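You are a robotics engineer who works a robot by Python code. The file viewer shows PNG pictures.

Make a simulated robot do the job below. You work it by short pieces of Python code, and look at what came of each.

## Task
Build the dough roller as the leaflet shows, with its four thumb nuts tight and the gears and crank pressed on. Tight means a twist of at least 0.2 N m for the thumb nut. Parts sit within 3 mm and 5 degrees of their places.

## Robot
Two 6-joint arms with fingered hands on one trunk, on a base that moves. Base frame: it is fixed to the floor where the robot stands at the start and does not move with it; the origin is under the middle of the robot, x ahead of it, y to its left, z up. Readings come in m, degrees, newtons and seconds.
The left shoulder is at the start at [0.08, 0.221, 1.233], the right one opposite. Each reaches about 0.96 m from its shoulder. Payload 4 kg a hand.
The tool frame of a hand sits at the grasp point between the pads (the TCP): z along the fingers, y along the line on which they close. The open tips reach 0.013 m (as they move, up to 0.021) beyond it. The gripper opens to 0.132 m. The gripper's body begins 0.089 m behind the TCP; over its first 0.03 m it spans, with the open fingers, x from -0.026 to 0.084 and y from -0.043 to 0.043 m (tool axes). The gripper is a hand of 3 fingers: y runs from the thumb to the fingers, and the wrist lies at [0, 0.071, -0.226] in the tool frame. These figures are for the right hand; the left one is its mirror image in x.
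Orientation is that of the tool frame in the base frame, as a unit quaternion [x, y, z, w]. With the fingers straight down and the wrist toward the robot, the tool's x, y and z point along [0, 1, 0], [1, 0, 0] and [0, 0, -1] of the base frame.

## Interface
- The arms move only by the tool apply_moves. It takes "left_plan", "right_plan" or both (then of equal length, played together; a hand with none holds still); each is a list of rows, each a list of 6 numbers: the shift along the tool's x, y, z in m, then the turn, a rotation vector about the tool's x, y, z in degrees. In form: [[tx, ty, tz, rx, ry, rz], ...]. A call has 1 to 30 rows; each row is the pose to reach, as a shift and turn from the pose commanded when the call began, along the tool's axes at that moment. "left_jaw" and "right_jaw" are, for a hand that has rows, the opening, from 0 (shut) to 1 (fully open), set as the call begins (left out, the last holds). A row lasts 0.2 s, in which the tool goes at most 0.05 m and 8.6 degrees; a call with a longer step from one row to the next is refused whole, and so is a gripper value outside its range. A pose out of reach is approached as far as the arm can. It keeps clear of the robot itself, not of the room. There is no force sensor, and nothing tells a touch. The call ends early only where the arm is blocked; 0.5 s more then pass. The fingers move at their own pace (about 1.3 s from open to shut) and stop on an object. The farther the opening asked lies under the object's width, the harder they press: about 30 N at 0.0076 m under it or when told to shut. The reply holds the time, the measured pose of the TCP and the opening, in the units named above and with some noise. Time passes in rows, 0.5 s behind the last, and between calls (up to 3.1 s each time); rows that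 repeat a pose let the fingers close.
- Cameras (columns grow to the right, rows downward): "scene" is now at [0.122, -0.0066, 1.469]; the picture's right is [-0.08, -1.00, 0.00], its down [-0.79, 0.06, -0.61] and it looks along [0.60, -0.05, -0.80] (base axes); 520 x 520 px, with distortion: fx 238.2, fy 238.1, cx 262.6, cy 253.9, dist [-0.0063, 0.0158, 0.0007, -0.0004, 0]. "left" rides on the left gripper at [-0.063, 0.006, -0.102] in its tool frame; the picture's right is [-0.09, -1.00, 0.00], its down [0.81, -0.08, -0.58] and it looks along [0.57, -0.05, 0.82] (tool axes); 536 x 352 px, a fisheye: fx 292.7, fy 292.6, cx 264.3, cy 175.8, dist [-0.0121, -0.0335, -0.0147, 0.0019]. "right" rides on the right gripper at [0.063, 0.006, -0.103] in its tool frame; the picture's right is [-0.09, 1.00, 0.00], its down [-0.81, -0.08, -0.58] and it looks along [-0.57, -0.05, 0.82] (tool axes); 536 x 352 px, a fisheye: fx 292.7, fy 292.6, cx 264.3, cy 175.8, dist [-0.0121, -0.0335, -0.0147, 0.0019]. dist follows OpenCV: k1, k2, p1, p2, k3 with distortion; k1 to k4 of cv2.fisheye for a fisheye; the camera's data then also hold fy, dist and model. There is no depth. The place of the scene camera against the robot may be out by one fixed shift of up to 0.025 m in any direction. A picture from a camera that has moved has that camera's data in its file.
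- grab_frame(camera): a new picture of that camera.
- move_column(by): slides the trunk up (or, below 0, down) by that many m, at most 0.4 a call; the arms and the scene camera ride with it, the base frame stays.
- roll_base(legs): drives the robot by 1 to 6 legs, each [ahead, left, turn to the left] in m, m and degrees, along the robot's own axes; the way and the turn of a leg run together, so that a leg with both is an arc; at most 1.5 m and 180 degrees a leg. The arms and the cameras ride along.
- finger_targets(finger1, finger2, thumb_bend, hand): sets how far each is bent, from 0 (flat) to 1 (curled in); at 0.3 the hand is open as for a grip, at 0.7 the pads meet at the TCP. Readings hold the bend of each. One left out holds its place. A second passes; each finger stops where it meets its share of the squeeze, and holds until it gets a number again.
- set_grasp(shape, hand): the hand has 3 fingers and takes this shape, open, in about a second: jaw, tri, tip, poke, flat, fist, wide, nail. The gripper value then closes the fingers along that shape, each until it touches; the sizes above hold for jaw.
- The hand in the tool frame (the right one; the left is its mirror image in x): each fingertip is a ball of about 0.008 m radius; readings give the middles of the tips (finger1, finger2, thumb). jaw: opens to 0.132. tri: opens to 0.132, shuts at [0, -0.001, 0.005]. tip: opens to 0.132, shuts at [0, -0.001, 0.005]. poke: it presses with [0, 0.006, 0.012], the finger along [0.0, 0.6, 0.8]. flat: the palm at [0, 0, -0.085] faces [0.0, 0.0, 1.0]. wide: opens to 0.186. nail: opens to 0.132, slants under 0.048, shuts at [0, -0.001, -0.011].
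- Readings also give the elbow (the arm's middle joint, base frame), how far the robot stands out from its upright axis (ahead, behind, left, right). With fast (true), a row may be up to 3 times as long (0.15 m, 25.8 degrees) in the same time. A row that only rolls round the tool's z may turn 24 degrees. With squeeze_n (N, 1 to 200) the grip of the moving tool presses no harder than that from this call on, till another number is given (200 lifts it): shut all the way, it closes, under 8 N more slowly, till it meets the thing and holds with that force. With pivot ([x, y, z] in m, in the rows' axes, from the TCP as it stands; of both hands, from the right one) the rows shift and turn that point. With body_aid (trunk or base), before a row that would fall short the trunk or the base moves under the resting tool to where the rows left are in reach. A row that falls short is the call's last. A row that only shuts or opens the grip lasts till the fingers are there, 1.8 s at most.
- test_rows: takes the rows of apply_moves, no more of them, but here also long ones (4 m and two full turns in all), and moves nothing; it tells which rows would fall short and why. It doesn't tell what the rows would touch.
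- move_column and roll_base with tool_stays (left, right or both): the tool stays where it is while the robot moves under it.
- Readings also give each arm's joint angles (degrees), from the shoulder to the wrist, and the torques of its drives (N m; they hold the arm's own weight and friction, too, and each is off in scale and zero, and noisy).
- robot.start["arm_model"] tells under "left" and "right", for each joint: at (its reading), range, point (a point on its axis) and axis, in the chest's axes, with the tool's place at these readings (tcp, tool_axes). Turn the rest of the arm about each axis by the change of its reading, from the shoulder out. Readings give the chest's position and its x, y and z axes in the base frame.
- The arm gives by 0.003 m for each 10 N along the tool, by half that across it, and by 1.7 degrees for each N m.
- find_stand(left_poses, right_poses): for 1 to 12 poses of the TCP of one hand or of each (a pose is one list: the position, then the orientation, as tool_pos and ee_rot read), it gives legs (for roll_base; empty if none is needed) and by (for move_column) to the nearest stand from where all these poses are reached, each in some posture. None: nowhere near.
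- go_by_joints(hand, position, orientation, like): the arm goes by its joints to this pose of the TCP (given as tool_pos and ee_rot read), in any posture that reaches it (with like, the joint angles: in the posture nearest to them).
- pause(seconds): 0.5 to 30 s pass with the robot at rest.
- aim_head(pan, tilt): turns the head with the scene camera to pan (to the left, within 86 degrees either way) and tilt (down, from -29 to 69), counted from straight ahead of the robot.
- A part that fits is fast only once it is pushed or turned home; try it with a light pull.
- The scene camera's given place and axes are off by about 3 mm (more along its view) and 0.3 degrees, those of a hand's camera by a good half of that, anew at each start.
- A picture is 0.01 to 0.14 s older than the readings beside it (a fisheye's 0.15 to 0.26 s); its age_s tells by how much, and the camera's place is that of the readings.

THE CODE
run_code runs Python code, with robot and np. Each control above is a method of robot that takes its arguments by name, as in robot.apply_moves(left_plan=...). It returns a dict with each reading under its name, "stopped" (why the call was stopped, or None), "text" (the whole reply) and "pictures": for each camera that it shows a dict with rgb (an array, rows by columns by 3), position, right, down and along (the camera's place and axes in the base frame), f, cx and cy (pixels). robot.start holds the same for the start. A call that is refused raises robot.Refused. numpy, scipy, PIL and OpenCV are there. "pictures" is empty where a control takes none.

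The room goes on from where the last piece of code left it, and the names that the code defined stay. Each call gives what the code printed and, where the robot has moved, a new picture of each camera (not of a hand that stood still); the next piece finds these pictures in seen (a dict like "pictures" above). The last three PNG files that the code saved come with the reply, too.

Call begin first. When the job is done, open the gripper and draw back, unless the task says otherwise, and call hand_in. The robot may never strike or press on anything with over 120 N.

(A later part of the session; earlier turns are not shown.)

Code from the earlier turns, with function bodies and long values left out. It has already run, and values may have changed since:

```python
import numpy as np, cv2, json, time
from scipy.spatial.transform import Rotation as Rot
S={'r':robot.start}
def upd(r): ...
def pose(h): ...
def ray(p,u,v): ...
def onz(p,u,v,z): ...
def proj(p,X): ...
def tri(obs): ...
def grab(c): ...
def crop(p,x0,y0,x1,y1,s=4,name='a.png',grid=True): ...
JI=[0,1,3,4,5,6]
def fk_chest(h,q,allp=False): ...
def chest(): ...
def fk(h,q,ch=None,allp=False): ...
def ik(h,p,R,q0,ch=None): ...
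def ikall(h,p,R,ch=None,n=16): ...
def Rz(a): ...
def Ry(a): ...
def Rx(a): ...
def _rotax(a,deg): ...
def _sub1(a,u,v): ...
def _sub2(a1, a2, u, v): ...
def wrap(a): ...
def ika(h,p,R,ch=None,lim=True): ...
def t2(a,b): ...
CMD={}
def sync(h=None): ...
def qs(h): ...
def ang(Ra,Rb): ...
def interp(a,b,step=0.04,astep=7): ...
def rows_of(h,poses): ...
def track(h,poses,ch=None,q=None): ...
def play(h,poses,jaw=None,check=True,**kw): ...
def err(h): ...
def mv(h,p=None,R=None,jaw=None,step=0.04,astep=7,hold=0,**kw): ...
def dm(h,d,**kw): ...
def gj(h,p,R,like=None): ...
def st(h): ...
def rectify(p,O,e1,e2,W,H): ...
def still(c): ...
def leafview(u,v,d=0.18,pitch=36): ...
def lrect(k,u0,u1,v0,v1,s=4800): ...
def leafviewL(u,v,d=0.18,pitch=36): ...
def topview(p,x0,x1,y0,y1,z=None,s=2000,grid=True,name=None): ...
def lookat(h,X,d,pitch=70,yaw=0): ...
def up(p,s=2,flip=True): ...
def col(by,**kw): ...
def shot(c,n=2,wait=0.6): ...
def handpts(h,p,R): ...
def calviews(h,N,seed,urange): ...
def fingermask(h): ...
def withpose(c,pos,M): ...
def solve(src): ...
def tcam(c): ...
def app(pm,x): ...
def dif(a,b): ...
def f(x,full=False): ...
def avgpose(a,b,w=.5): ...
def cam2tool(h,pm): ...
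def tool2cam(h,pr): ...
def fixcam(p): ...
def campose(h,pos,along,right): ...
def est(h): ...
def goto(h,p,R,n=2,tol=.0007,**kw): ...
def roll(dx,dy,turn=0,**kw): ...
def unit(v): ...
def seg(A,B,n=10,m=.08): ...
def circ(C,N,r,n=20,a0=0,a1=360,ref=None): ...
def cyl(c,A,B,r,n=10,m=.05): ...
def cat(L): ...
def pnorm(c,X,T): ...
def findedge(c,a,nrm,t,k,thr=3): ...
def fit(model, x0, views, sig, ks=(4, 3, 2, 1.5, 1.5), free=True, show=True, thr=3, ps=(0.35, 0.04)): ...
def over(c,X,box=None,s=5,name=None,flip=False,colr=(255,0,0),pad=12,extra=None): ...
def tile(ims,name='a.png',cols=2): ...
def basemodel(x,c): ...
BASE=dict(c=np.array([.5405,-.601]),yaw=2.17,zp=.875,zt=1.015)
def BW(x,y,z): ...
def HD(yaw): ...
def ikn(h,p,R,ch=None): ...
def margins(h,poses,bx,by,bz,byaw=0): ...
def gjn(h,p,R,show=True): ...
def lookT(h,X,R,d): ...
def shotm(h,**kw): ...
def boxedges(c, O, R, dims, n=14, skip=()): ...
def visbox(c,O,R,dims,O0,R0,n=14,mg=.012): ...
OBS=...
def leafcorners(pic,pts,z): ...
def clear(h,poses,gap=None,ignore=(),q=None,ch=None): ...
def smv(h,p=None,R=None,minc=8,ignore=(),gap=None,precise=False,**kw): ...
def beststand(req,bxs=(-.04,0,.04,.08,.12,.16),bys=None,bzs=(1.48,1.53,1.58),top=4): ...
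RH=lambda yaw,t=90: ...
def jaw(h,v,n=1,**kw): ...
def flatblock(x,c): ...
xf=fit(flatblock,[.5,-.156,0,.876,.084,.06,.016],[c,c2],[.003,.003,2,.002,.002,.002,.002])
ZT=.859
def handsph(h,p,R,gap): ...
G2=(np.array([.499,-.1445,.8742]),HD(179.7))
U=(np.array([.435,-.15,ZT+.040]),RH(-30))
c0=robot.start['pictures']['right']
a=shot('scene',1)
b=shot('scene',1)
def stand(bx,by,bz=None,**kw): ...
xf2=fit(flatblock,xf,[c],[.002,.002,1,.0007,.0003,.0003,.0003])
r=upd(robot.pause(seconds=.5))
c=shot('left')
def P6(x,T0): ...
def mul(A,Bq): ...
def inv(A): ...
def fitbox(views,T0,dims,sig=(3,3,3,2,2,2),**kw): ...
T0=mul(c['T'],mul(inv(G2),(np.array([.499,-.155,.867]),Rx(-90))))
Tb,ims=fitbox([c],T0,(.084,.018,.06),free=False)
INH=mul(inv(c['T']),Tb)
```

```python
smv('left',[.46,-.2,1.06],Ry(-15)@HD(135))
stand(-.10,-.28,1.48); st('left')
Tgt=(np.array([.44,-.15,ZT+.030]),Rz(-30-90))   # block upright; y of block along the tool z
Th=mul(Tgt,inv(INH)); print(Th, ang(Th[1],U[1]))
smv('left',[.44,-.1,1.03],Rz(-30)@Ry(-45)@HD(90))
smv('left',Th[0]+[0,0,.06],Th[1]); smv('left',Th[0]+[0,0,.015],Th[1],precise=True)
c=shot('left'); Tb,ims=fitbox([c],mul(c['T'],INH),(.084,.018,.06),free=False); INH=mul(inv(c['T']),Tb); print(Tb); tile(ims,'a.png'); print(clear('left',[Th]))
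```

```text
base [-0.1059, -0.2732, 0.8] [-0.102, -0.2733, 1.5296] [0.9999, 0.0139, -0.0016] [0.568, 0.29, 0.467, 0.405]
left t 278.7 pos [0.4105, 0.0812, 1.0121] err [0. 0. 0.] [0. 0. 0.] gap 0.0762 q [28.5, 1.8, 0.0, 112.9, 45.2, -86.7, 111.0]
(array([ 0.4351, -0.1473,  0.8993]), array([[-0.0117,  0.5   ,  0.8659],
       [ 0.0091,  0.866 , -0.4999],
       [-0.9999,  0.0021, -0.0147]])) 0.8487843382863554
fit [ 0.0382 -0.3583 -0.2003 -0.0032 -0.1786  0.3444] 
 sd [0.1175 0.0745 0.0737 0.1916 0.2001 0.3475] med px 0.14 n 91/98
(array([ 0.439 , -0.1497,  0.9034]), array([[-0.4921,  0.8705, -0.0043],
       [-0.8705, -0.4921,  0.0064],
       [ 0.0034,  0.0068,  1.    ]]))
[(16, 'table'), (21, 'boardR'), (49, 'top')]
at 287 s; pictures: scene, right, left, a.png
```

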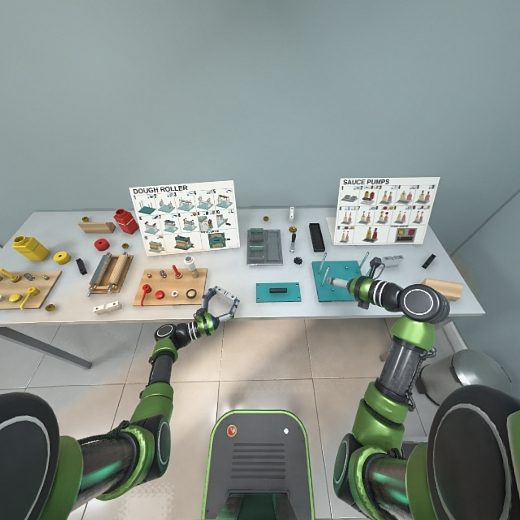

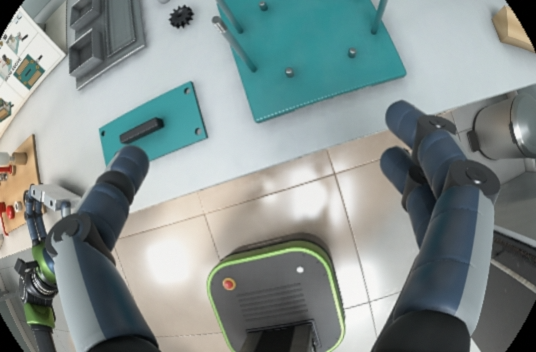

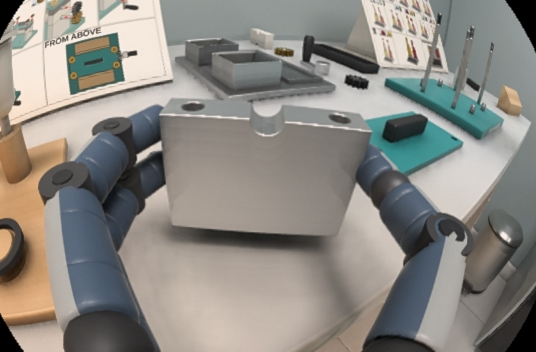

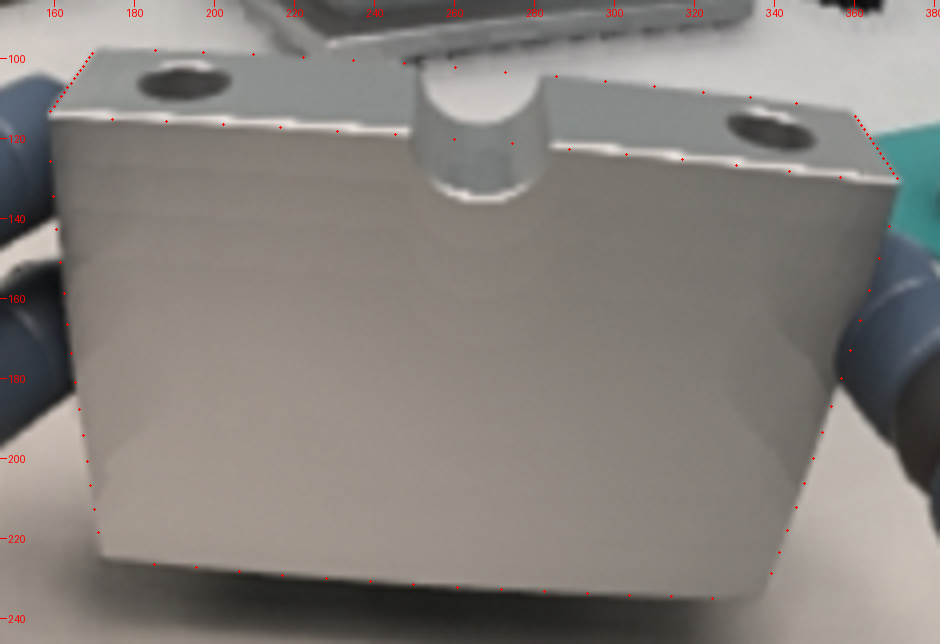

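```python
def tq(h): return np.array(S['r'][h+'_joint torques'])
CMD['left']=c['T']
for dz in (.008,.003,.002,.001,.001,.001):
    dm('left',[0,0,-dz],step=.004); T=est('left'); print(round(CMD['left'][0][2],4),T[0],mul(T,INH)[0][2].round(4),tq('left'))
c=shot('left'); Tb,ims=fitbox([c],mul(c['T'],INH),(.084,.018,.06),free=False); print(Tb)
```

```text
0.9059 [ 0.4348 -0.1463  0.9058] 0.8953 [ 0.19  8.14  0.11  7.45  1.23 -0.69 -0.35]
0.9029 [ 0.4344 -0.1465  0.9033] 0.8928 [ 0.2   8.52  0.15  7.43  1.23 -0.71 -0.35]
0.9009 [ 0.4344 -0.1463  0.9009] 0.8904 [ 0.21  8.52  0.17  7.36  1.21 -0.71 -0.35]
0.8999 [ 0.433  -0.1463  0.9003] 0.8898 [ 0.22  8.43  0.1   7.24  1.21 -0.72 -0.36]
0.8989 [ 0.4332 -0.1468  0.8998] 0.8893 [ 0.28  7.38  0.14  6.25  0.8  -0.38 -0.03]
0.8979 [ 0.4332 -0.1468  0.8998] 0.8893 [ 0.22  7.14  0.14  6.1   0.69 -0.39  0.02]
fit [-0.0521 -0.0821  0.2223  0.1499 -0.1933  0.3095] 
 sd [0.1342 0.0759 0.0774 0.2043 0.2267 0.4225] med px 0.21 n 91/98
(array([ 0.4381, -0.15  ,  0.8895]), array([[-0.4875,  0.8731, -0.0097],
       [-0.8731, -0.4875,  0.0011],
       [-0.0037,  0.009 ,  1.    ]]))
at 295 s; pictures: scene, left
```

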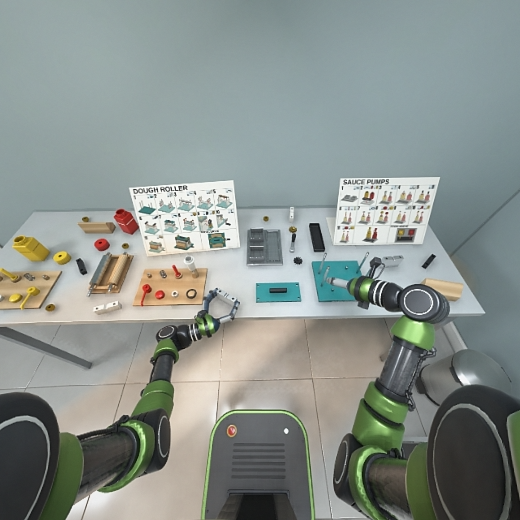

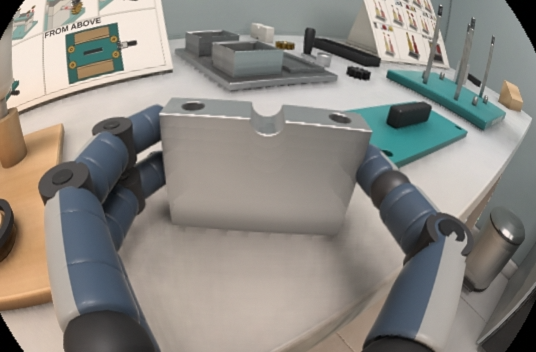

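```python
ZT=.8598
jaw('left',.85,2); dm('left',-.03*CMD['left'][1][:,2]+[0,0,.008],step=.012); c=shot('left')
Tb,ims=fitbox([c],Tb,(.084,.018,.06),free=False); print(Tb)
smv('left',CMD['left'][0]+[0,0,.09]); 
smv('left',[.44,-.15,1.0],Rz(-30)@Ry(-45)@HD(90))
TB1=Tb; print(np.degrees(np.arctan2(Tb[1][1,0],Tb[1][0,0])))
G3=(np.r_[Tb[0][:2],.9165],HD(150.5))
beststand([('left',[G3,(G3[0]+[0,0,.1],G3[1]),(BW(0,.08,1.085),HD(92)),(BW(0,.08,.93),HD(92))])],bys=np.arange(-.7,-.2,.05),bxs=(-.08,-.04,0,.04,.08),bzs=(1.53,1.58))
```

```text
fit [ 0.952   0.6151 -0.5622 -0.1659 -0.2884 -0.1393] 
 sd [0.1556 0.1002 0.0958 0.2341 0.2507 0.4623] med px 0.15 n 92/98
(array([ 0.439 , -0.1494,  0.8889]), array([[-0.4896,  0.8718, -0.0147],
       [-0.8719, -0.4896,  0.0041],
       [-0.0037,  0.0148,  0.9999]]))
-119.31391966313885
(32, -0.04, np.float64(-0.4), 1.58, [42, 34, 34, 32])
(32, 0, np.float64(-0.4), 1.58, [44, 33, 32, 49])
(30, -0.04, np.float64(-0.45), 1.58, [50, 39, 30, 44])
(29, -0.08, np.float64(-0.4), 1.53, [37, 29, 31, 31])
at 301 s; pictures: scene, left
```

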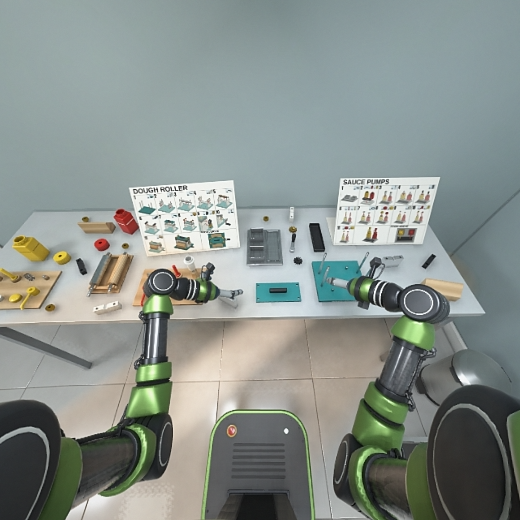

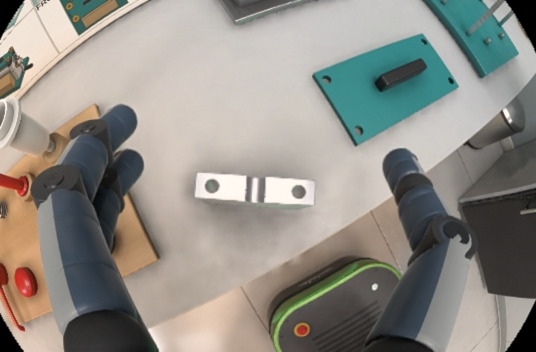

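```python
def spheremask(c,X,r,m=None):
    m=np.ones(c['rgb'].shape[:2],np.uint8) if m is None else m
    for x,rr in zip(X,r):
        v=x-c['position']; d=np.linalg.norm(v)
        if d<rr*1.3 or v@c['along']<0.2*d: continue
        pts=circ(x,v,rr*d/np.sqrt(d*d-rr*rr),14)[0]; cv2.fillConvexPoly(m,np.round(proj(c,pts)).astype(np.int32),0)
    return m
def boxpts(T,dims,n=4):
    g=np.linspace(-.5,.5,n); L=np.array([[a,b,cc] for a in g for b in g for cc in g])*dims; return T[0]+L@T[1].T
def hullmask(c,X,m,grow=3):
    k=np.zeros_like(m); cv2.fillConvexPoly(k,cv2.convexHull(np.round(proj(c,X)).astype(np.int32)),1); k=cv2.dilate(k,np.ones((2*grow+1,)*2,np.uint8)); m[k>0]=0; return m
def automask(c,hulls=()):
    h=c['cam']; X,r=handsph(h,*c['T'],c['gap']); k=21
    Xs=[];rs=[]
    for f in range(3):
        for i in range(6):
            for t in (0,.33,.66): Xs.append(X[f*7+i]*(1-t)+X[f*7+i+1]*t); rs.append(r[f*7+i]+.003)
        Xs.append(X[f*7+6]); rs.append(.011)
    m=spheremask(c,Xs,rs); yy,xx=np.mgrid[:352,:536]; m[np.hypot(xx-264,yy-176)>268]=0
    for H_ in hulls: hullmask(c,H_,m)
    c['mask']=m; return c
_shot=shot
def shot(c,n=2,wait=.6):
    p=_shot(c,n,wait)
    if c!='scene': p['gap']=S['r'][c+'_finger_gap']; p['tq']=tq(c)
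    return p
smv('left',[.45,-.15,1.03],Ry(-15)@HD(130))
stand(0,-.45,1.58)
G3=(np.r_[TB1[0][:2],ZT+.052],HD(150.7))
smv('left',G3[0]+[0,0,.07],G3[1],jaw=.4); smv('left',G3[0]+[0,0,.035],G3[1],precise=True)
c=automask(shot('left')); Tb,ims=fitbox([c],(np.r_[TB1[0][:2],ZT+.03],Rz(-119.3)),(.084,.018,.06),sig=(2,2,.5,.05,.05,1),free=False); print(Tb)
mm=c['rgb'].copy(); mm[c['mask']==0]//=2
tile(ims+[mm],'a.png')
```

```text
base [-0.0021, -0.4497, 0.5] [-0.0007, -0.4499, 1.5794] [1.0, 0.0098, -0.0012] [0.611, 0.29, 0.302, 0.406]
fit [-0.179  -0.4557 -1.4036  0.0161 -0.0106 -0.4488] 
 sd [0.1068 0.1385 0.3102 0.0493 0.0493 0.1964] med px 0.51 n 86/98
(array([ 0.4389, -0.1498,  0.8884]), array([[-0.4962,  0.8682, -0.0002],
       [-0.8682, -0.4962, -0.0003],
       [-0.0003,  0.    ,  1.    ]]))
at 314 s; pictures: scene, right, left, a.png
```

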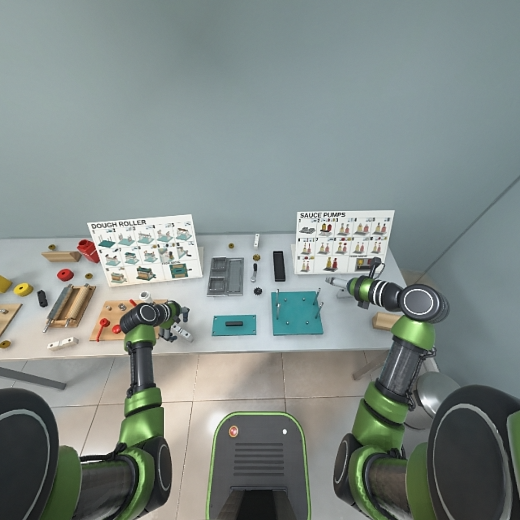

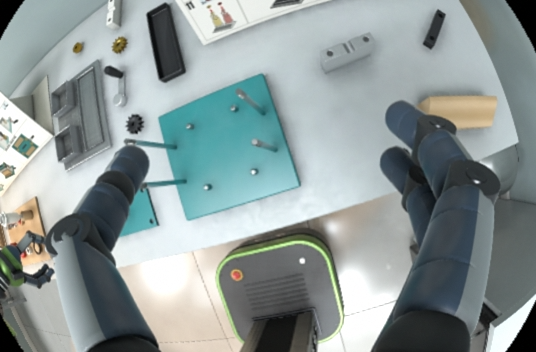

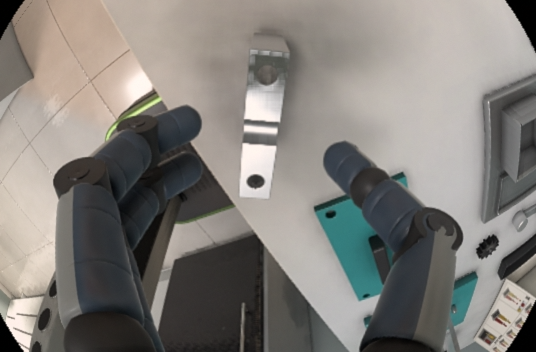

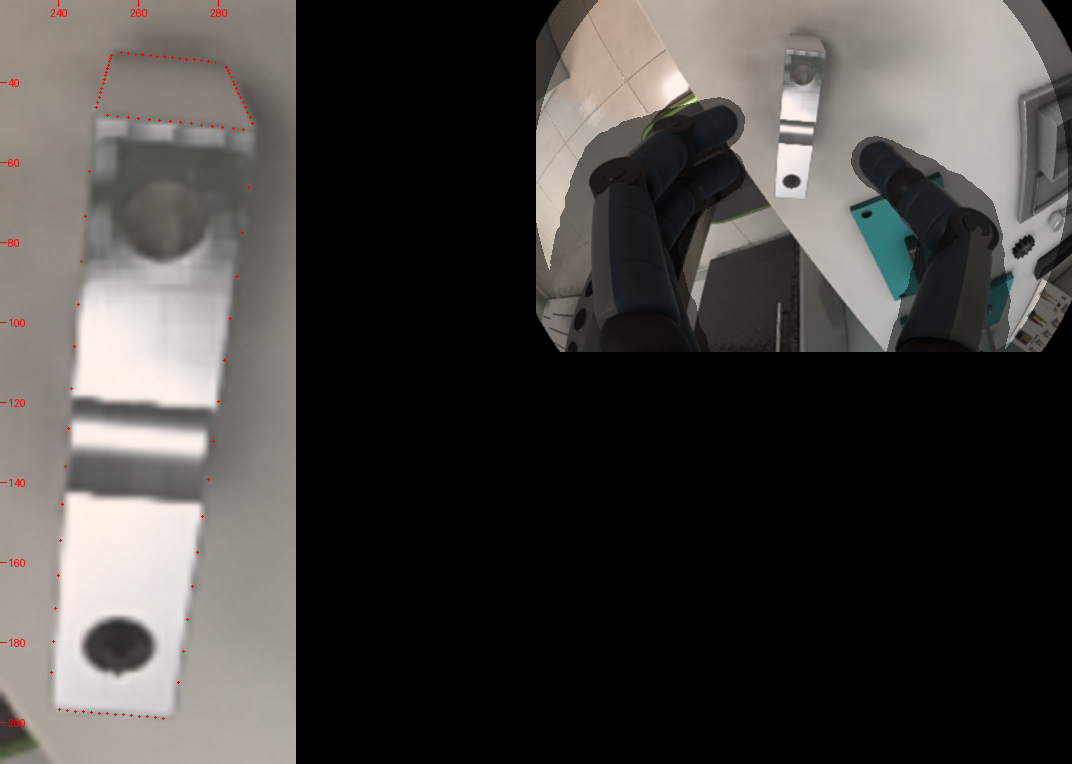

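```python
def blockm(c,T,T0,dims,rh=.0048,rn=.0063,notch=True):
    O,R=T; L=[visbox(c,O,R,dims,*T0)]; hz=dims[2]/2
    if (T0[1].T@(c['position']-T0[0]))[2]>hz+.02:
        for s in(1,-1):
            L.append(circ(O+R@[s*.03,0,hz],R[:,2],rh,24,ref=R[:,0]))
            if notch: L.append(seg(O+R@[s*rn,-dims[1]/2,hz],O+R@[s*rn,dims[1]/2,hz],10))
    return cat(L)
G3=(np.r_[Tb[0][:2],ZT+.052],HD(150.4)); cpre=c; Tpre=Tb
goto('left',*G3,step=.012,n=1)
jaw('left',0,squeeze_n=20); r=upd(robot.pause(seconds=.5)); print(r['left_finger_gap'],r['left_fingertips'])
dm('left',[0,0,.02],step=.007); dm('left',[0,0,.06],step=.02)
c=shot('left'); print(S['r']['left_finger_gap'])
T0=mul(c['T'],mul(inv(G3),(np.r_[Tpre[0][:2],ZT+.03],Tpre[1])))
f=lambda x,c: blockm(c,P6(x,T0),T0,(x[6],x[7],.06),x[8],x[9])
x=fit(f,[0]*6+[.084,.0175,.0048,.0063],[c],[3,3,3,2,2,2,.001,.001,.0005,.0005],free=False)
Tb=P6(x,T0); INH=mul(inv(c['T']),Tb); print(INH); over(c,f(x,c)[0],None,5,'a.png',pad=40)
```

```text
0.0143 [[-0.0121, 0.0147, 0.0052], [0.0125, 0.015, 0.0056], [0.0001, -0.0144, 0.0028]]
0.0143
fit [ 0.022   0.0268  0.7308 -0.4062 -1.3052  0.0159  0.0834  0.0176  0.0048  0.0066] 
 sd [0.1224 0.1832 0.2665 0.1267 0.1687 0.0928 0.0003 0.0001 0.0001 0.0001] med px 0.24 n 162/166
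(array([-0.    , -0.    ,  0.0213]), array([[ 1.    ,  0.0024,  0.0055],
       [ 0.0022, -0.9997,  0.0233],
       [ 0.0055, -0.0233, -0.9997]]))
at 322 s; pictures: scene, left, a.png
```

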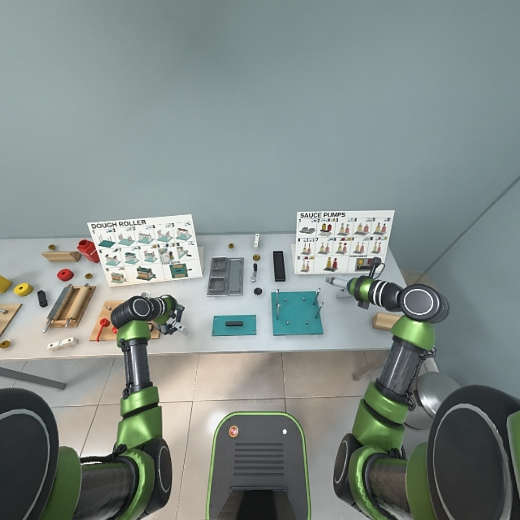

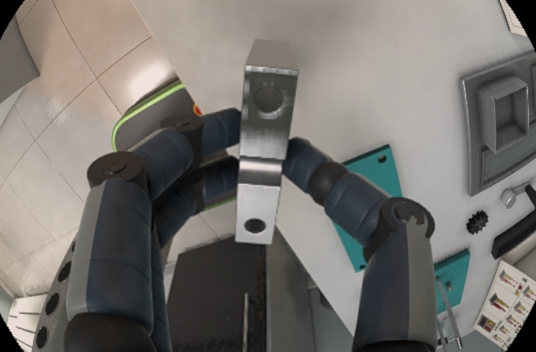

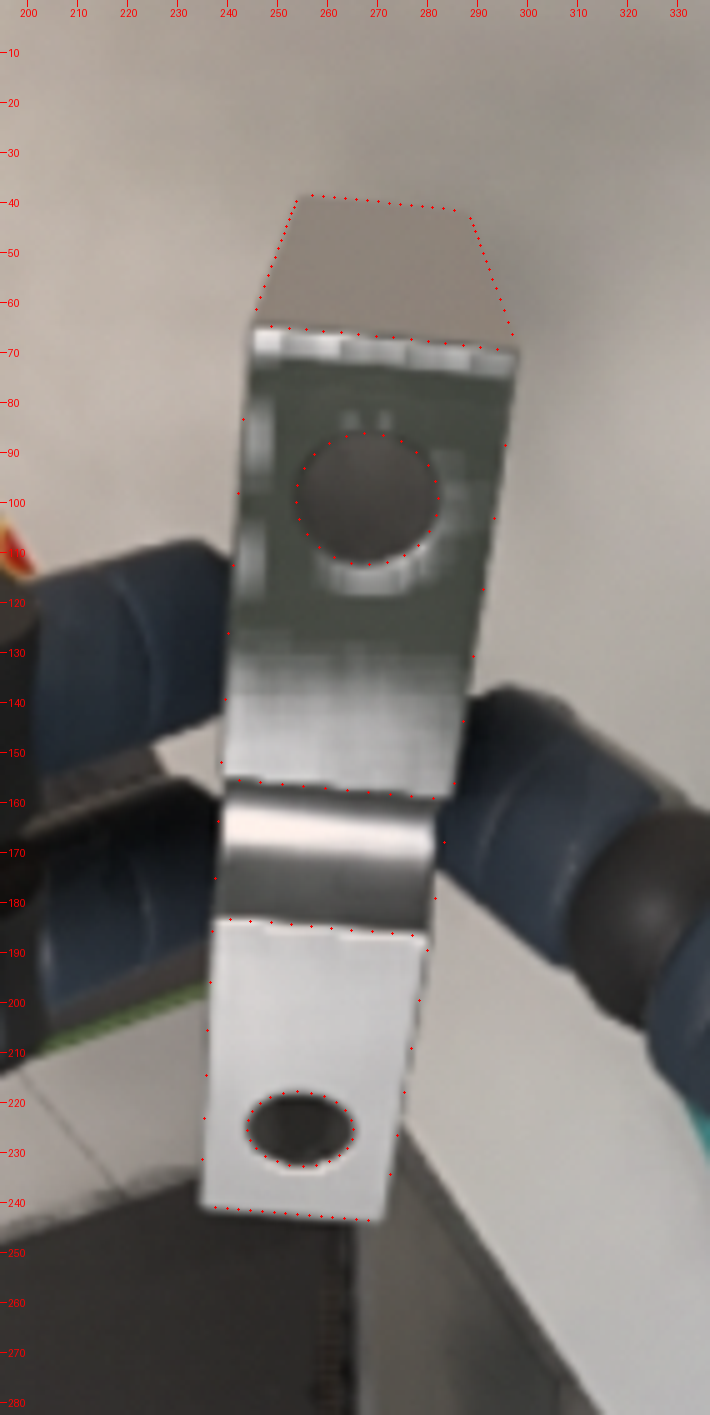

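```python
def TBASE(): return np.r_[BASE['c'],0.],Rz(BASE['yaw'])
def basem(c,T,zlo=.94,rods=True,pins=False):
    O,R=T; Wd=lambda *p: O+R@np.array(p); L=[]; zp=BASE['zp']; zt=BASE['zt']
    if rods:
      for sx in(1,-1):
        for sy in (1,-1):
            L.append(cyl(c,Wd(sx*.03,sy*.08,zlo),Wd(sx*.03,sy*.08,zt-.002),.0038,14))
            C=Wd(sx*.03,sy*.08,zt); v=C-c['position']; v[2]=0
            L.append(circ(C,[0,0,1],.003,5,-40,40,v))
    for A,Bq in (((.095,.1),(.095,-.1)),((.095,.1),(-.095,.1)),((.095,-.1),(-.095,-.1)),((-.095,.1),(-.095,-.1))): L.append(seg(Wd(*A,zp),Wd(*Bq,zp),25))
    return cat(L)
def locbase(views,show=True,sig=(2,2,1),ks=(4,3,2,1.5),**kw):
    T0=TBASE(); g=lambda x:(T0[0]+[x[0]*1e-3,x[1]*1e-3,0],Rz(x[2])@T0[1])
    f=lambda x,c: basem(c,g(x),**kw)
    x=fit(f,[0,0,0],views,sig,show=show,ks=ks); Tb=g(x)
    out=[]
    for v in fit.views:
        Tt=cam2tool(v['cam'],(v['position'],np.stack([v['right'],v['down'],v['along']],1))); out.append(mul(T0,mul(inv(Tb),Tt)))
    locbase.ims=[over(v,f(x,v)[0],(0,0,536,352),2.5) for v in fit.views]; locbase.T=Tb
    return out
def dpose(A,Bq): return np.round((A[0]-Bq[0])*1000,2),np.round(np.degrees(Rot.from_matrix(A[1]@Bq[1].T).as_rotvec()),2)
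def pickyaw(Tpart,INH,yaw):
    # choose between part yaw and yaw+180 so that the hand is nearest to HD(yaw)
    c=[(Tpart[0],Tpart[1]@Rz(a)) for a in(0,180)]
    return min(c,key=lambda T: ang(mul(T,inv(INH))[1],HD(yaw)))
smv('left',[.44,-.17,1.09])
Tg=pickyaw((BW(0,.08,1.015+.030+.008),Rz(BASE['yaw'])),INH,92); Th=mul(Tg,inv(INH))
smv('left',[.5,-.4,1.09],Th[1]); smv('left',Th[0]+[0,.025,.004],Th[1],precise=True)
c=shot('left'); Tb0=mul(c['T'],INH)
def inhand_block(c,INH,dims,**kw):
    T0=mul(c['T'],INH); cc=dict(c); cc.pop('mask',None); f=lambda x,c: blockm(c,P6(x,T0),T0,dims,**kw)
    x=fit(f,[0]*6,[cc],[2,2,2,2,2,2],free=False); inhand_block.im=over(c,f(x,c)[0],None,3,pad=30)
    return mul(inv(c['T']),P6(x,T0))
DB=(.0836,.0177,.06)
INH=inhand_block(c,INH,DB,rn=.0066)
automask(c,[boxpts(mul(c['T'],INH),DB)]); Tt=locbase([c])[0]; print(dpose(Tt,c['T'])); tile(locbase.ims,'a.png')
```

```text
fit [ 0.1256 -0.2276 -0.276   0.4704 -0.2153 -0.2558] 
 sd [0.0748 0.0765 0.1134 0.153  0.09   0.0916] med px 0.26 n 164/166
fit [-0.3582 -0.4495  0.1504] 
 sd [0.3877 0.3929 0.0654] med px 0.13 n 154/232
(array([ 0.63,  0.47, -0.36]), array([ 0.  ,  0.01, -0.15]))
at 330 s; pictures: scene, left, a.png
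```

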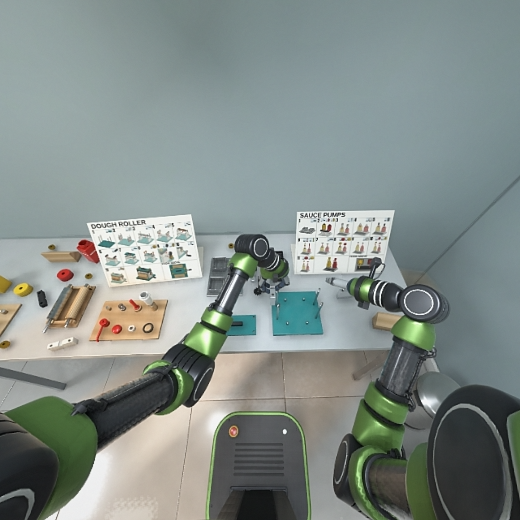

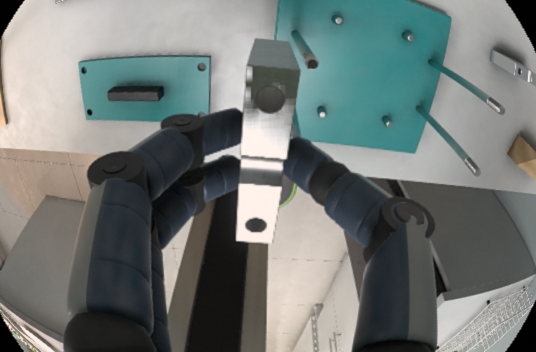

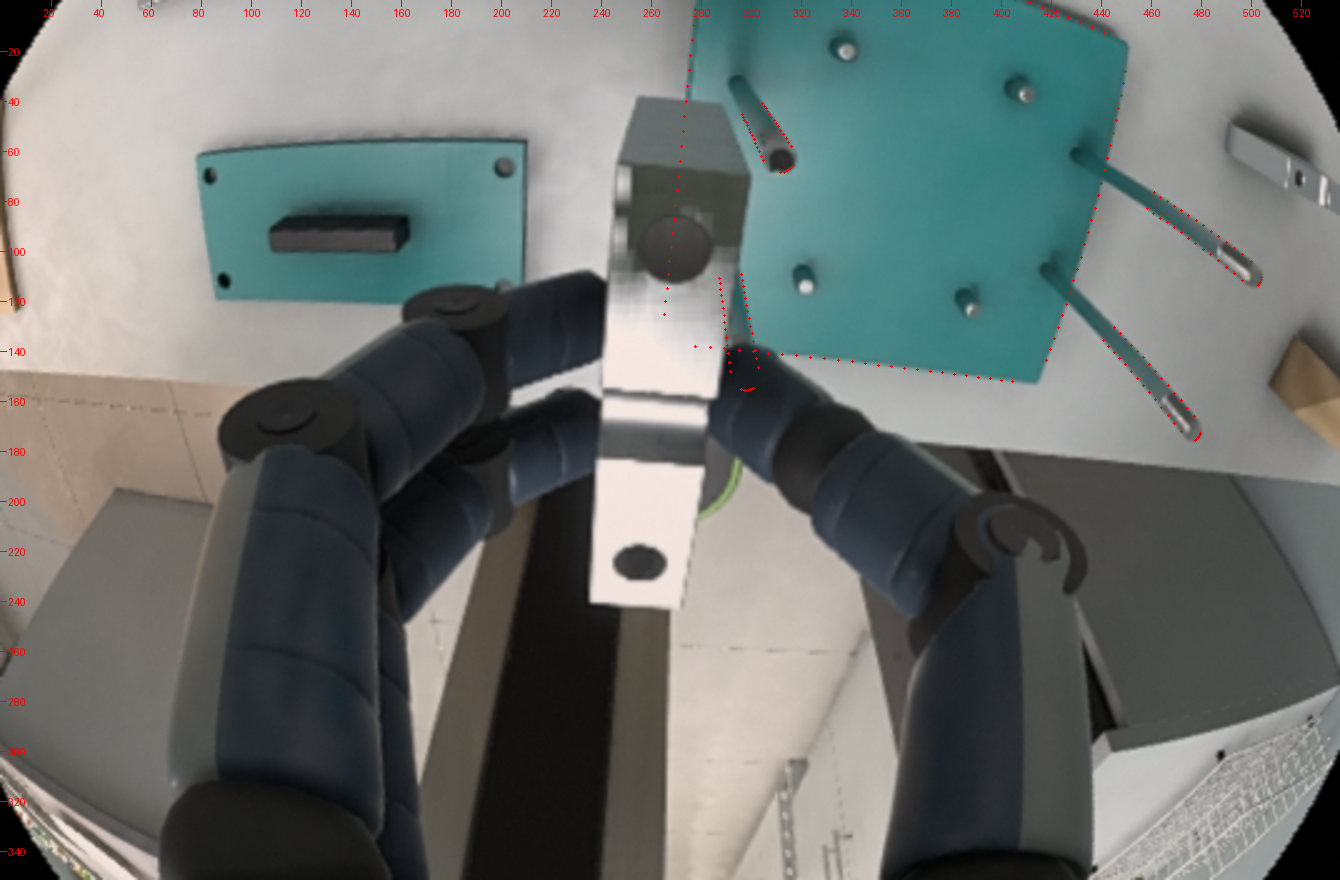

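```python
def jac(h,q=None,pt=None):
    q=qs(h) if q is None else q; p0,R0=fk(h,q); off=np.zeros(3) if pt is None else R0.T@(pt-p0); Jm=[]
    for i in JI:
        dq=q.copy(); dq[i]+=.01; p,R=fk(h,dq); Jm.append(np.r_[(p+R@off-p0-R0@off),Rot.from_matrix(R@R0.T).as_rotvec()]/np.radians(.01))
    return np.array(Jm).T
TW=np.array([.3,.4,.3,.06,.06,.04])
def force(h,t0,pt=None):
    # outside force on the tool, from the change of the drive torques
    Jm=jac(h,pt=pt); d=(tq(h)-t0)[JI]; A=-Jm.T/TW[:,None]; pr=np.diag([1/50]*3+[1/.15]*3)
    return np.linalg.lstsq(np.vstack([A,pr]),np.r_[d/TW,np.zeros(6)],rcond=None)[0]
def servo(h,Tpart,INH,dims,n=4,tol=.45,**kw):
    Th=mul(Tpart,inv(INH)); mv(h,*Th,step=.02)
    for i in range(n):
        c=shot(h); automask(c,[boxpts(mul(c['T'],INH),dims)]); Tt=locbase([c],False,**kw)[0]; CMD[h]=Tt
        e=dpose(mul(Tt,INH),Tpart); print('servo',*e,'base',*dpose(locbase.T,TBASE()),'px %.2f'%fit.med)
        if np.abs(e[0][:2]).max()<tol and np.abs(e[1]).max()<.25: break
        if i<n-1: mv(h,*Th)
    return c
def lower(h,steps,fmax=4,d=(0,0,-1),t0=None,pt=None):
    d=np.array(d,float); t0=tq(h) if t0 is None else t0
    for s in steps:
        dm(h,d*s,step=.004); F=force(h,t0,pt); print('z %.4f'%CMD[h][0][2],'err',err(h)[0],'F',np.round(F[:3],1),np.round(F[3:],2))
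        if -F[:3]@d>fmax: print('contact'); return False
    return True
Tg=pickyaw((BW(0,.08,1.015+.030+.005),Rz(BASE['yaw'])),INH,92)
c=servo('left',Tg,INH,DB)
mv('left',*mul(Tg,inv(INH)))
dm('left',[0,0,-.002]); t0=tq('left')
ok=lower('left',[.002,.002,.002,.003,.004],t0=t0)
```

```text
servo [0.07 0.48 0.69] [ 0.24 -0.08 -0.65] base [-0.99  0.67  0.  ] [0.   0.   0.01] px 0.10
servo [0.72 0.11 1.14] [0.22 0.06 0.32] base [0.05 0.09 0.  ] [0.   0.   0.13] px 0.11
servo [-0.16 -0.29 -0.58] [-0.18  0.11 -0.19] base [ 0.18 -0.72  0.  ] [0.   0.   0.13] px 0.12
z 1.0675 err [-0.3 -0.9  0.7] F [-0.  -0.1 -0.1] [ 0.04 -0.01  0.01]
z 1.0655 err [-1.4  0.2  0.1] F [0.2 0.4 0.3] [-0.06  0.05 -0.  ]
z 1.0635 err [-1.   0.1 -0. ] F [ 0.1  0.7 -0.5] [-0.19  0.03  0.01]
z 1.0605 err [ 1.4 -0.5  0.4] F [0.2 0.1 0.3] [ 0.02  0.02 -0.01]
z 1.0565 err [-0.7 -0.8  0.6] F [0.1 0.1 0.3] [-0.01  0.03 -0.01]
at 338 s; pictures: scene, left
```

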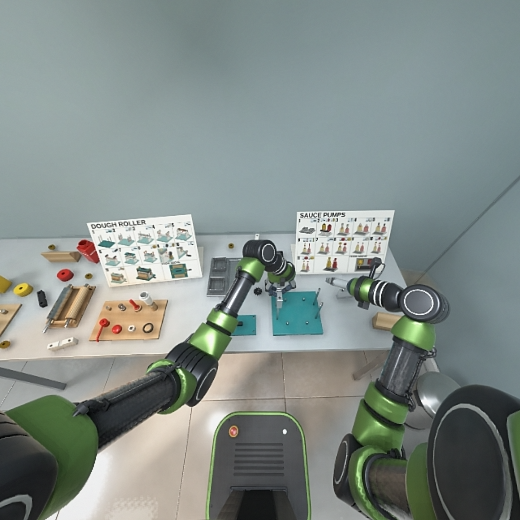

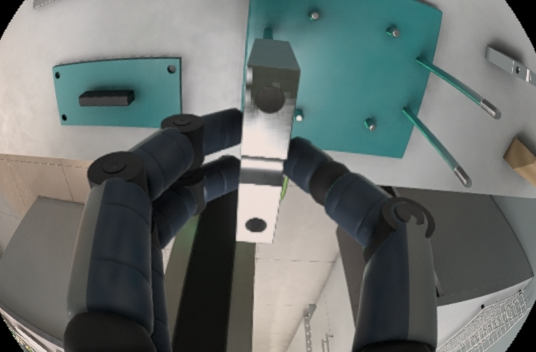

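```python
def slide(h,z,step=.012,fmax=4):
    while CMD[h][0][2]>z+1e-5:
        if not lower(h,[min(step,CMD[h][0][2]-z)],fmax): return False
    return True
ok=slide('left',.945)
c=shot('left'); I2=inhand_block(c,INH,DB,rn=.0066); print(dpose(mul(c['T'],I2),(BW(0,.08,.905),Tg[1])))
```

```text
z 1.0445 err [-0.2 -1.1  3.6] F [-0.   0.1  3.4] [ 0.02 -0.06  0.03]
z 1.0325 err [-1.2 -0.8  0.2] F [ 0.2 -0.2 -4. ] [ 0.01  0.09 -0.04]
z 1.0205 err [-0.5 -1.4 -0.5] F [ 0.  -0.1  0.5] [ 0.02 -0.01  0.04]
z 1.0085 err [-0.9 -1.9  1.4] F [-0.2  0.9 -0.5] [-0.09 -0.03 -0.01]
z 0.9965 err [-0.1  0.  -0.5] F [ 0.1 -0.9  0.1] [0.03 0.01 0.01]
z 0.9845 err [ 0.3 -1.8 -0.5] F [-0.1  0.7 -0.4] [-0.04 -0.03  0.01]
z 0.9725 err [-0.4 -1.4 -0.5] F [ 0.1 -0.7 -0.1] [ 0.06 -0.02  0.02]
z 0.9605 err [-0.  -1.1 -0.1] F [0.  0.1 0.1] [-0.    0.01  0.  ]
z 0.9485 err [ 0.3 -1.2 -0.6] F [-0.1 -0.4 -0.5] [ 0.05 -0.06  0.01]
z 0.9450 err [ 0.2 -2.2 -0.8] F [ 0.7  1.2 -1.1] [-0.26  0.08 -0.08]
fit [ 0.3621 -0.0308  0.1363  0.2583 -0.2626 -0.3432] 
 sd [0.0908 0.1051 0.1742 0.1828 0.1125 0.1206] med px 0.15 n 123/166
(array([ 0.06, -0.43, 18.77]), array([ 0.16, -0.45,  0.07]))
at 349 s; pictures: scene, left
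```

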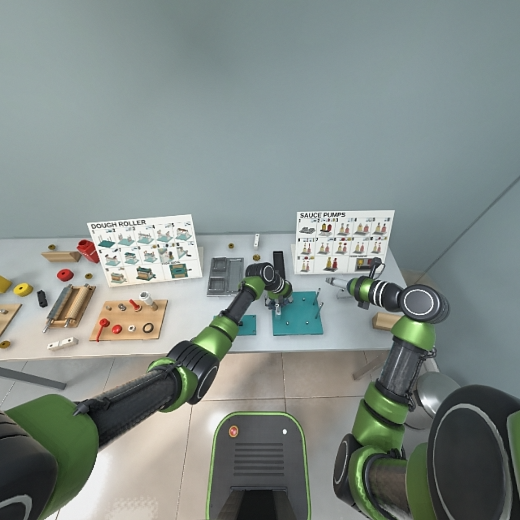

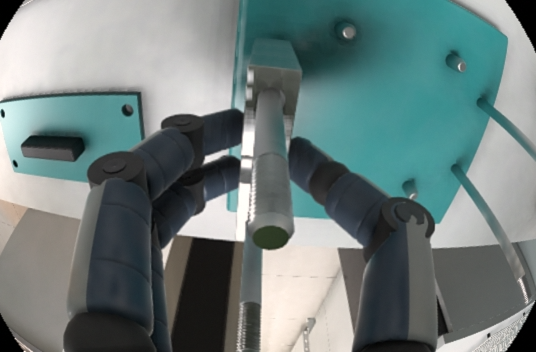

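```python
ok=lower('left',[.006,.004,.003,.002,.002,.001,.001,.001],fmax=2.0)
c=shot('left'); print(c['T'][0],mul(c['T'],I2)[0])
```

```text
z 0.9390 err [-0.3 -1.6  0.4] F [-0.2  0.4  1.7] [-0.14 -0.02  0.01]
z 0.9350 err [ 0.8 -0.7  1.8] F [-0.5  0.6  1.9] [-0.   -0.06  0.03]
z 0.9320 err [-0.5 -1.2  0. ] F [-0.4 -1.8  1.4] [ 0.12 -0.08  0.04]
z 0.9300 err [-1.1  0.1  0.6] F [ 0.4 -1.6  1. ] [-0.07  0.05 -0.05]
z 0.9280 err [-0.  -0.8  1.4] F [-0.2 -0.7  3.5] [-0.12 -0.02  0.03]
contact
[ 0.5375 -0.5208  0.9301] [ 0.5378 -0.5208  0.9087]
at 354 s; pictures: scene, left
```

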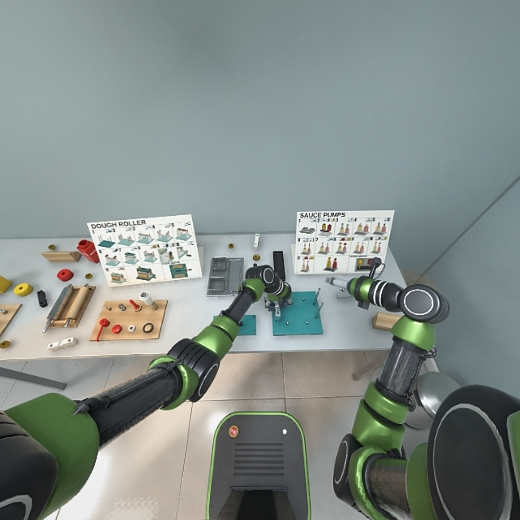

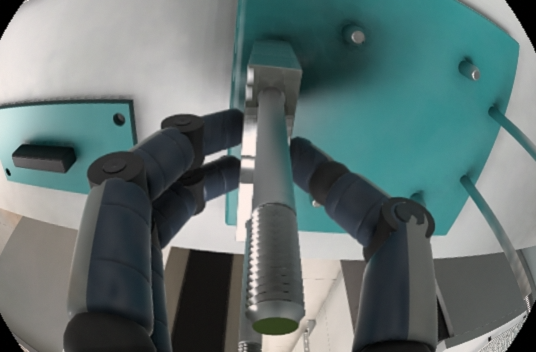

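```python
jaw('left',.4,2); c=shot('left'); Tb=mul(c['T'],inhand_block(c,I2,DB,rn=.0066)); print(Tb[0])
dm('left',[0,0,.12],step=.02); jaw('left',1)
smv('left',[.5,-.42,1.08],Ry(-20)@HD(100)); c=automask(shot('left'))
Tt=locbase([c],zlo=.96)[0]; print(dpose(Tt,c['T']))
Tb,ims=fitbox([c],(BW(0,.08,.905),Rz(BASE['yaw'])),DB,free=False); tile(locbase.ims+ims,'a.png')
```

```text
fit [-0.3559 -0.1846  0.7272  0.1899  0.6831 -0.0228] 
 sd [0.1034 0.1193 0.1684 0.2133 0.1201 0.1216] med px 0.20 n 130/166
[ 0.5376 -0.5218  0.9076]
fit [-0.2545 -0.659   0.0363] 
 sd [0.403  0.4281 0.0684] med px 0.22 n 212/232
(array([ 0.37,  0.74, -0.08]), array([ 0.02,  0.  , -0.04]))
fit [-0.646  -0.4665  2.8849 -1.6554 -0.4362  0.3958] 
 sd [0.1579 0.272  0.6372 0.3218 0.4013 0.3418] med px 0.18 n 94/98
at 361 s; pictures: scene, left
```

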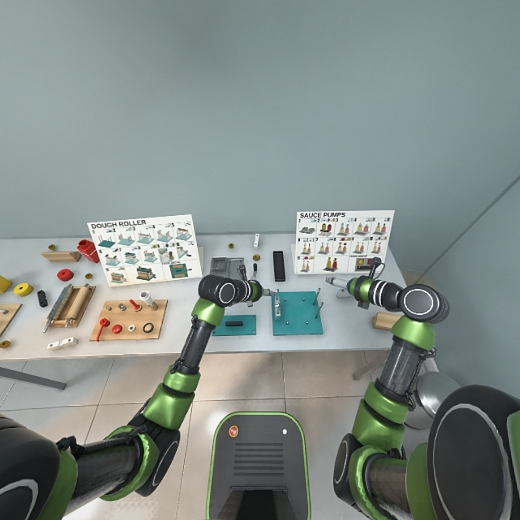

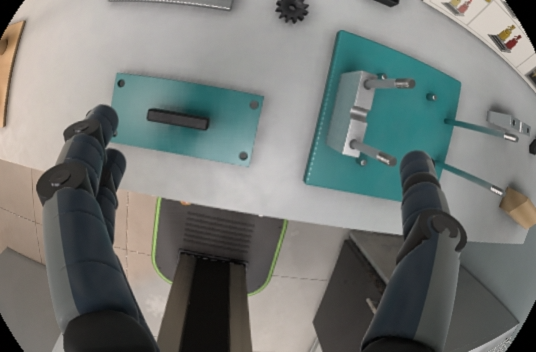

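```python
NIMG=[0]
_tile=tile
def tile(ims,name=None,cols=2):
    NIMG[0]+=1; _tile(ims,'v%03d.png'%NIMG[0],cols)
OBS.pop('blk2'); OBS['blk2']=((.625,-.83),10,(.01,.044),.921)
OBS['stackL']=(tuple(BW(0,.08,0)[:2]),2.2,(.042,.009),.938)
smv('left',[.48,-.25,1.15],Ry(-35)@HD(105))
def viewer(h,X,d,dirs,other=None,minc=20,top=3,gap=None,rolls=range(0,360,15),maxang=130):
    out=[]
    for a in dirs:
        a=unit(a); x0=unit(np.cross(a,[0,0,1]) if abs(a[2])<.99 else [0,1,0])
        for ro in rolls:
            p,R=campose(h,np.array(X)-a*d,a,_rotax(a,ro)@x0)
            if ang(R,CMD[h][1])>maxang: continue
            q,m=ikn(h,p,R)
            if m<8: continue
            c=clear(h,[(p,R)],gap,q=q)[0]
            if other is not None:
                X1,r1=handsph(h,p,R,S['r'][h+'_finger_gap'] if gap is None else gap); X2,r2=other
                dd=(np.linalg.norm(X1[:,None]-X2[None],axis=2)-r1[:,None]-r2[None]).min()*1000
                if dd<c[0]: c=(round(dd),'other')
            if c[0]<minc: continue
            out.append((min(m,25)+min(c[0],40)*.5-ang(R,CMD[h][1])*.1,p,R,round(m),c,a,ro))
    out.sort(key=lambda x:-x[0])
    for o in out[:top]: print(o[1],o[3],o[4],o[5],o[6],round(ang(o[2],CMD[h][1])))
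    return [(o[1],o[2]) for o in out]
def dr(yaw,pitch): return Rz(yaw)@np.array([np.cos(np.radians(pitch)),0,-np.sin(np.radians(pitch))])
K=[]
for R,d in ((Ry(-35)@HD(255),.24),(Ry(-15)@HD(225),.24)):
    p,R=lookT('right',[.625,-.83,.91],R,d); smv('right',p,R); K.append(automask(shot('right')))
T0=(np.array([.622,-.832,.89]),Rz(-78))
print(onz(K[0],*proj(K[0],T0[0])[0],.89))
tile([over(c,blockm(c,T0,T0,DB)[0],None,5,pad=25) for c in K])
```

```text
[ 0.622 -0.832  0.89 ]
at 368 s; pictures: scene, right, left, v001.png
```

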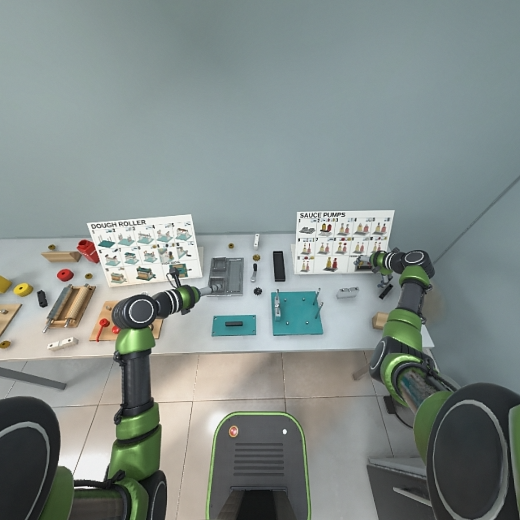

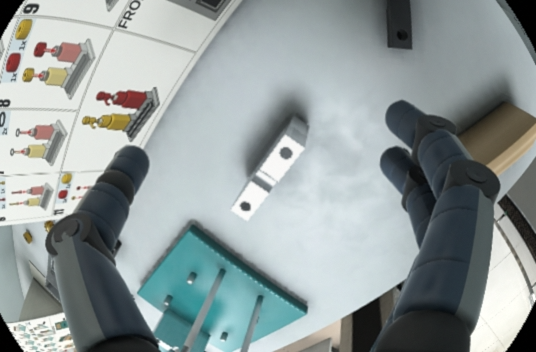

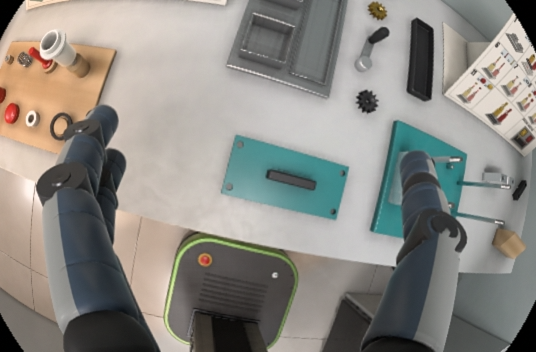

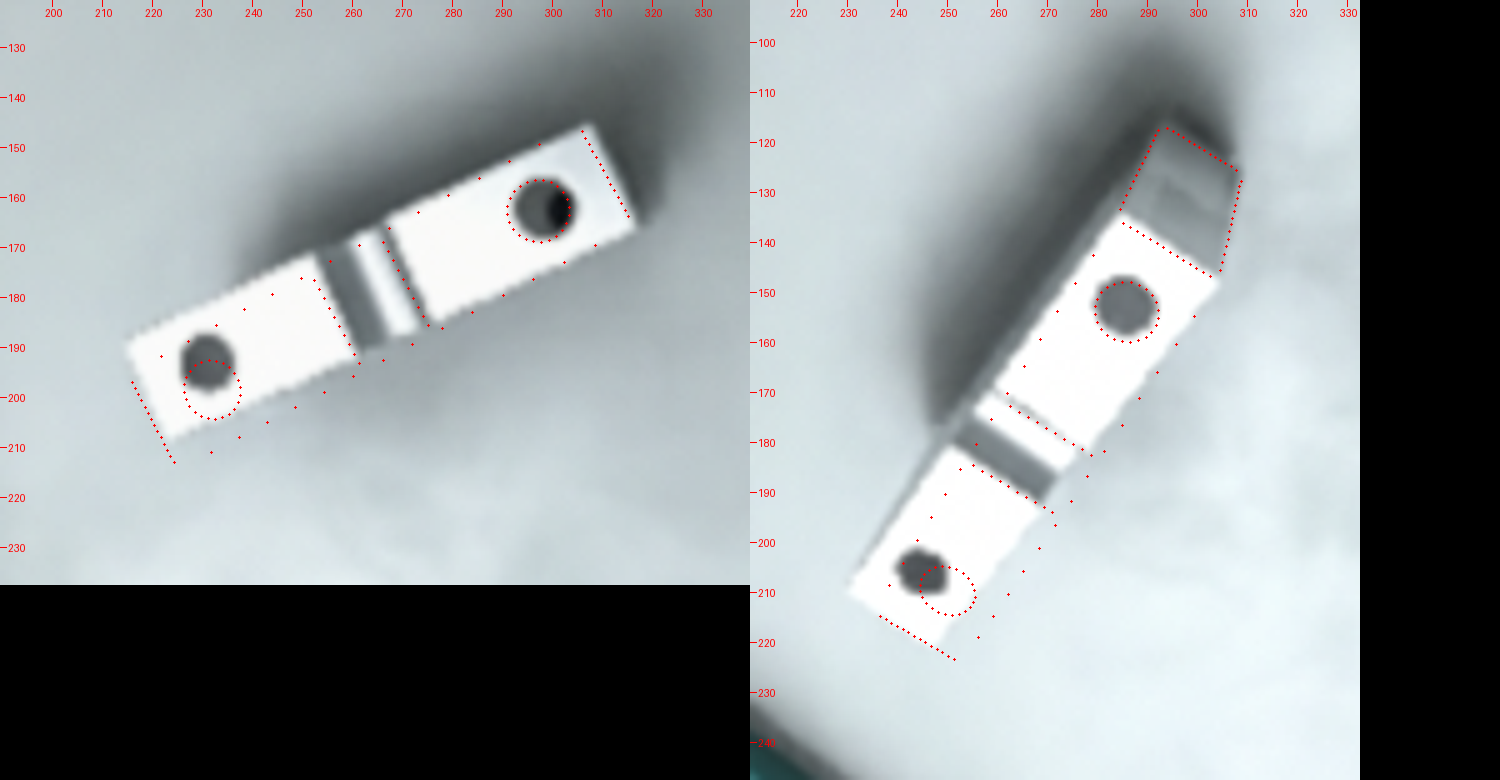

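```python
def locblock(views,T0,dims,ks=(6,4,3,2,1.5),**kw):
    g=lambda x:(T0[0]+np.array(x[:3])*1e-3,Rz(x[3])@T0[1])
    f=lambda x,c: blockm(c,g(x),T0,dims,**kw)
    x=fit(f,[0]*4,views,[3,3,.7,3],ks=ks,free=len(views)>1); locblock.ims=[over(v,f(x,v)[0],None,4,pad=20) for v in fit.views]; return g(x)
def yawof(R): return np.degrees(np.arctan2(R[1,0],R[0,0]))
def graspyaw(T,near):
    y=yawof(T[1])+90; return min((y+180*k for k in range(-2,3)),key=lambda a:abs(a-near))
def grip(h,N):
    jaw(h,0,squeeze_n=N); r=upd(robot.pause(seconds=.5)); print('gap',r[h+'_finger_gap'],r[h+'_fingertips'])
Tb=locblock(K,(np.array([.624,-.832,.89]),Rz(-82)),DB,rn=.0066); print(Tb[0],yawof(Tb[1]))
G=(np.r_[Tb[0][:2],ZT+.052],HD(graspyaw(Tb,200)))
jaw('right',.4); smv('right',G[0]+[0,0,.07],G[1]); smv('right',G[0]+[0,0,.035],G[1],precise=True)
c=automask(shot('right')); Tb=locblock([c],Tb,DB,ks=(3,2,1.5),rn=.0066)
G=(np.r_[Tb[0][:2],ZT+.052],HD(graspyaw(Tb,200))); print(clear('right',[G],ignore=('blk2',)))
goto('right',*G,step=.012,n=1); grip('right',20)
dm('right',[0,0,.02],step=.007); dm('right',[0,0,.06],step=.02); OBS.pop('blk2')
c=shot('right'); INH=inhand_block(c,mul(inv(G),Tb),DB,rn=.0066); print(INH); tile([inhand_block.im])
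```

```text
fit [ 0.707  -0.5685  0.0265  0.0495] 
 sd [0.2778 0.2868 0.3483 0.1042] med px 0.18 n 317/318
[ 0.6247 -0.8326  0.89  ] -81.95049911205803
fit [-0.3401 -0.3672 -0.3876 -0.1657] 
 sd [0.0512 0.0917 0.1844 0.1055] med px 0.21 n 158/166
[(39, 'table'), (74, 'ramp2'), (94, 'leaf10')]
gap 0.0147 [[0.0124, 0.0142, 0.0046], [-0.0116, 0.0146, 0.0054], [0.0, -0.0157, 0.003]]
fit [ 0.2246 -0.4317  0.7199  0.3068 -1.1753  0.0847] 
 sd [0.072  0.0714 0.1083 0.0912 0.1411 0.0811] med px 0.18 n 166/166
(array([ 0.0005, -0.0002,  0.0214]), array([[ 1.    , -0.0014,  0.0025],
       [-0.0014, -0.9998,  0.0211],
       [ 0.0025, -0.0211, -0.9998]]))
at 385 s; pictures: scene, right, v002.png
```

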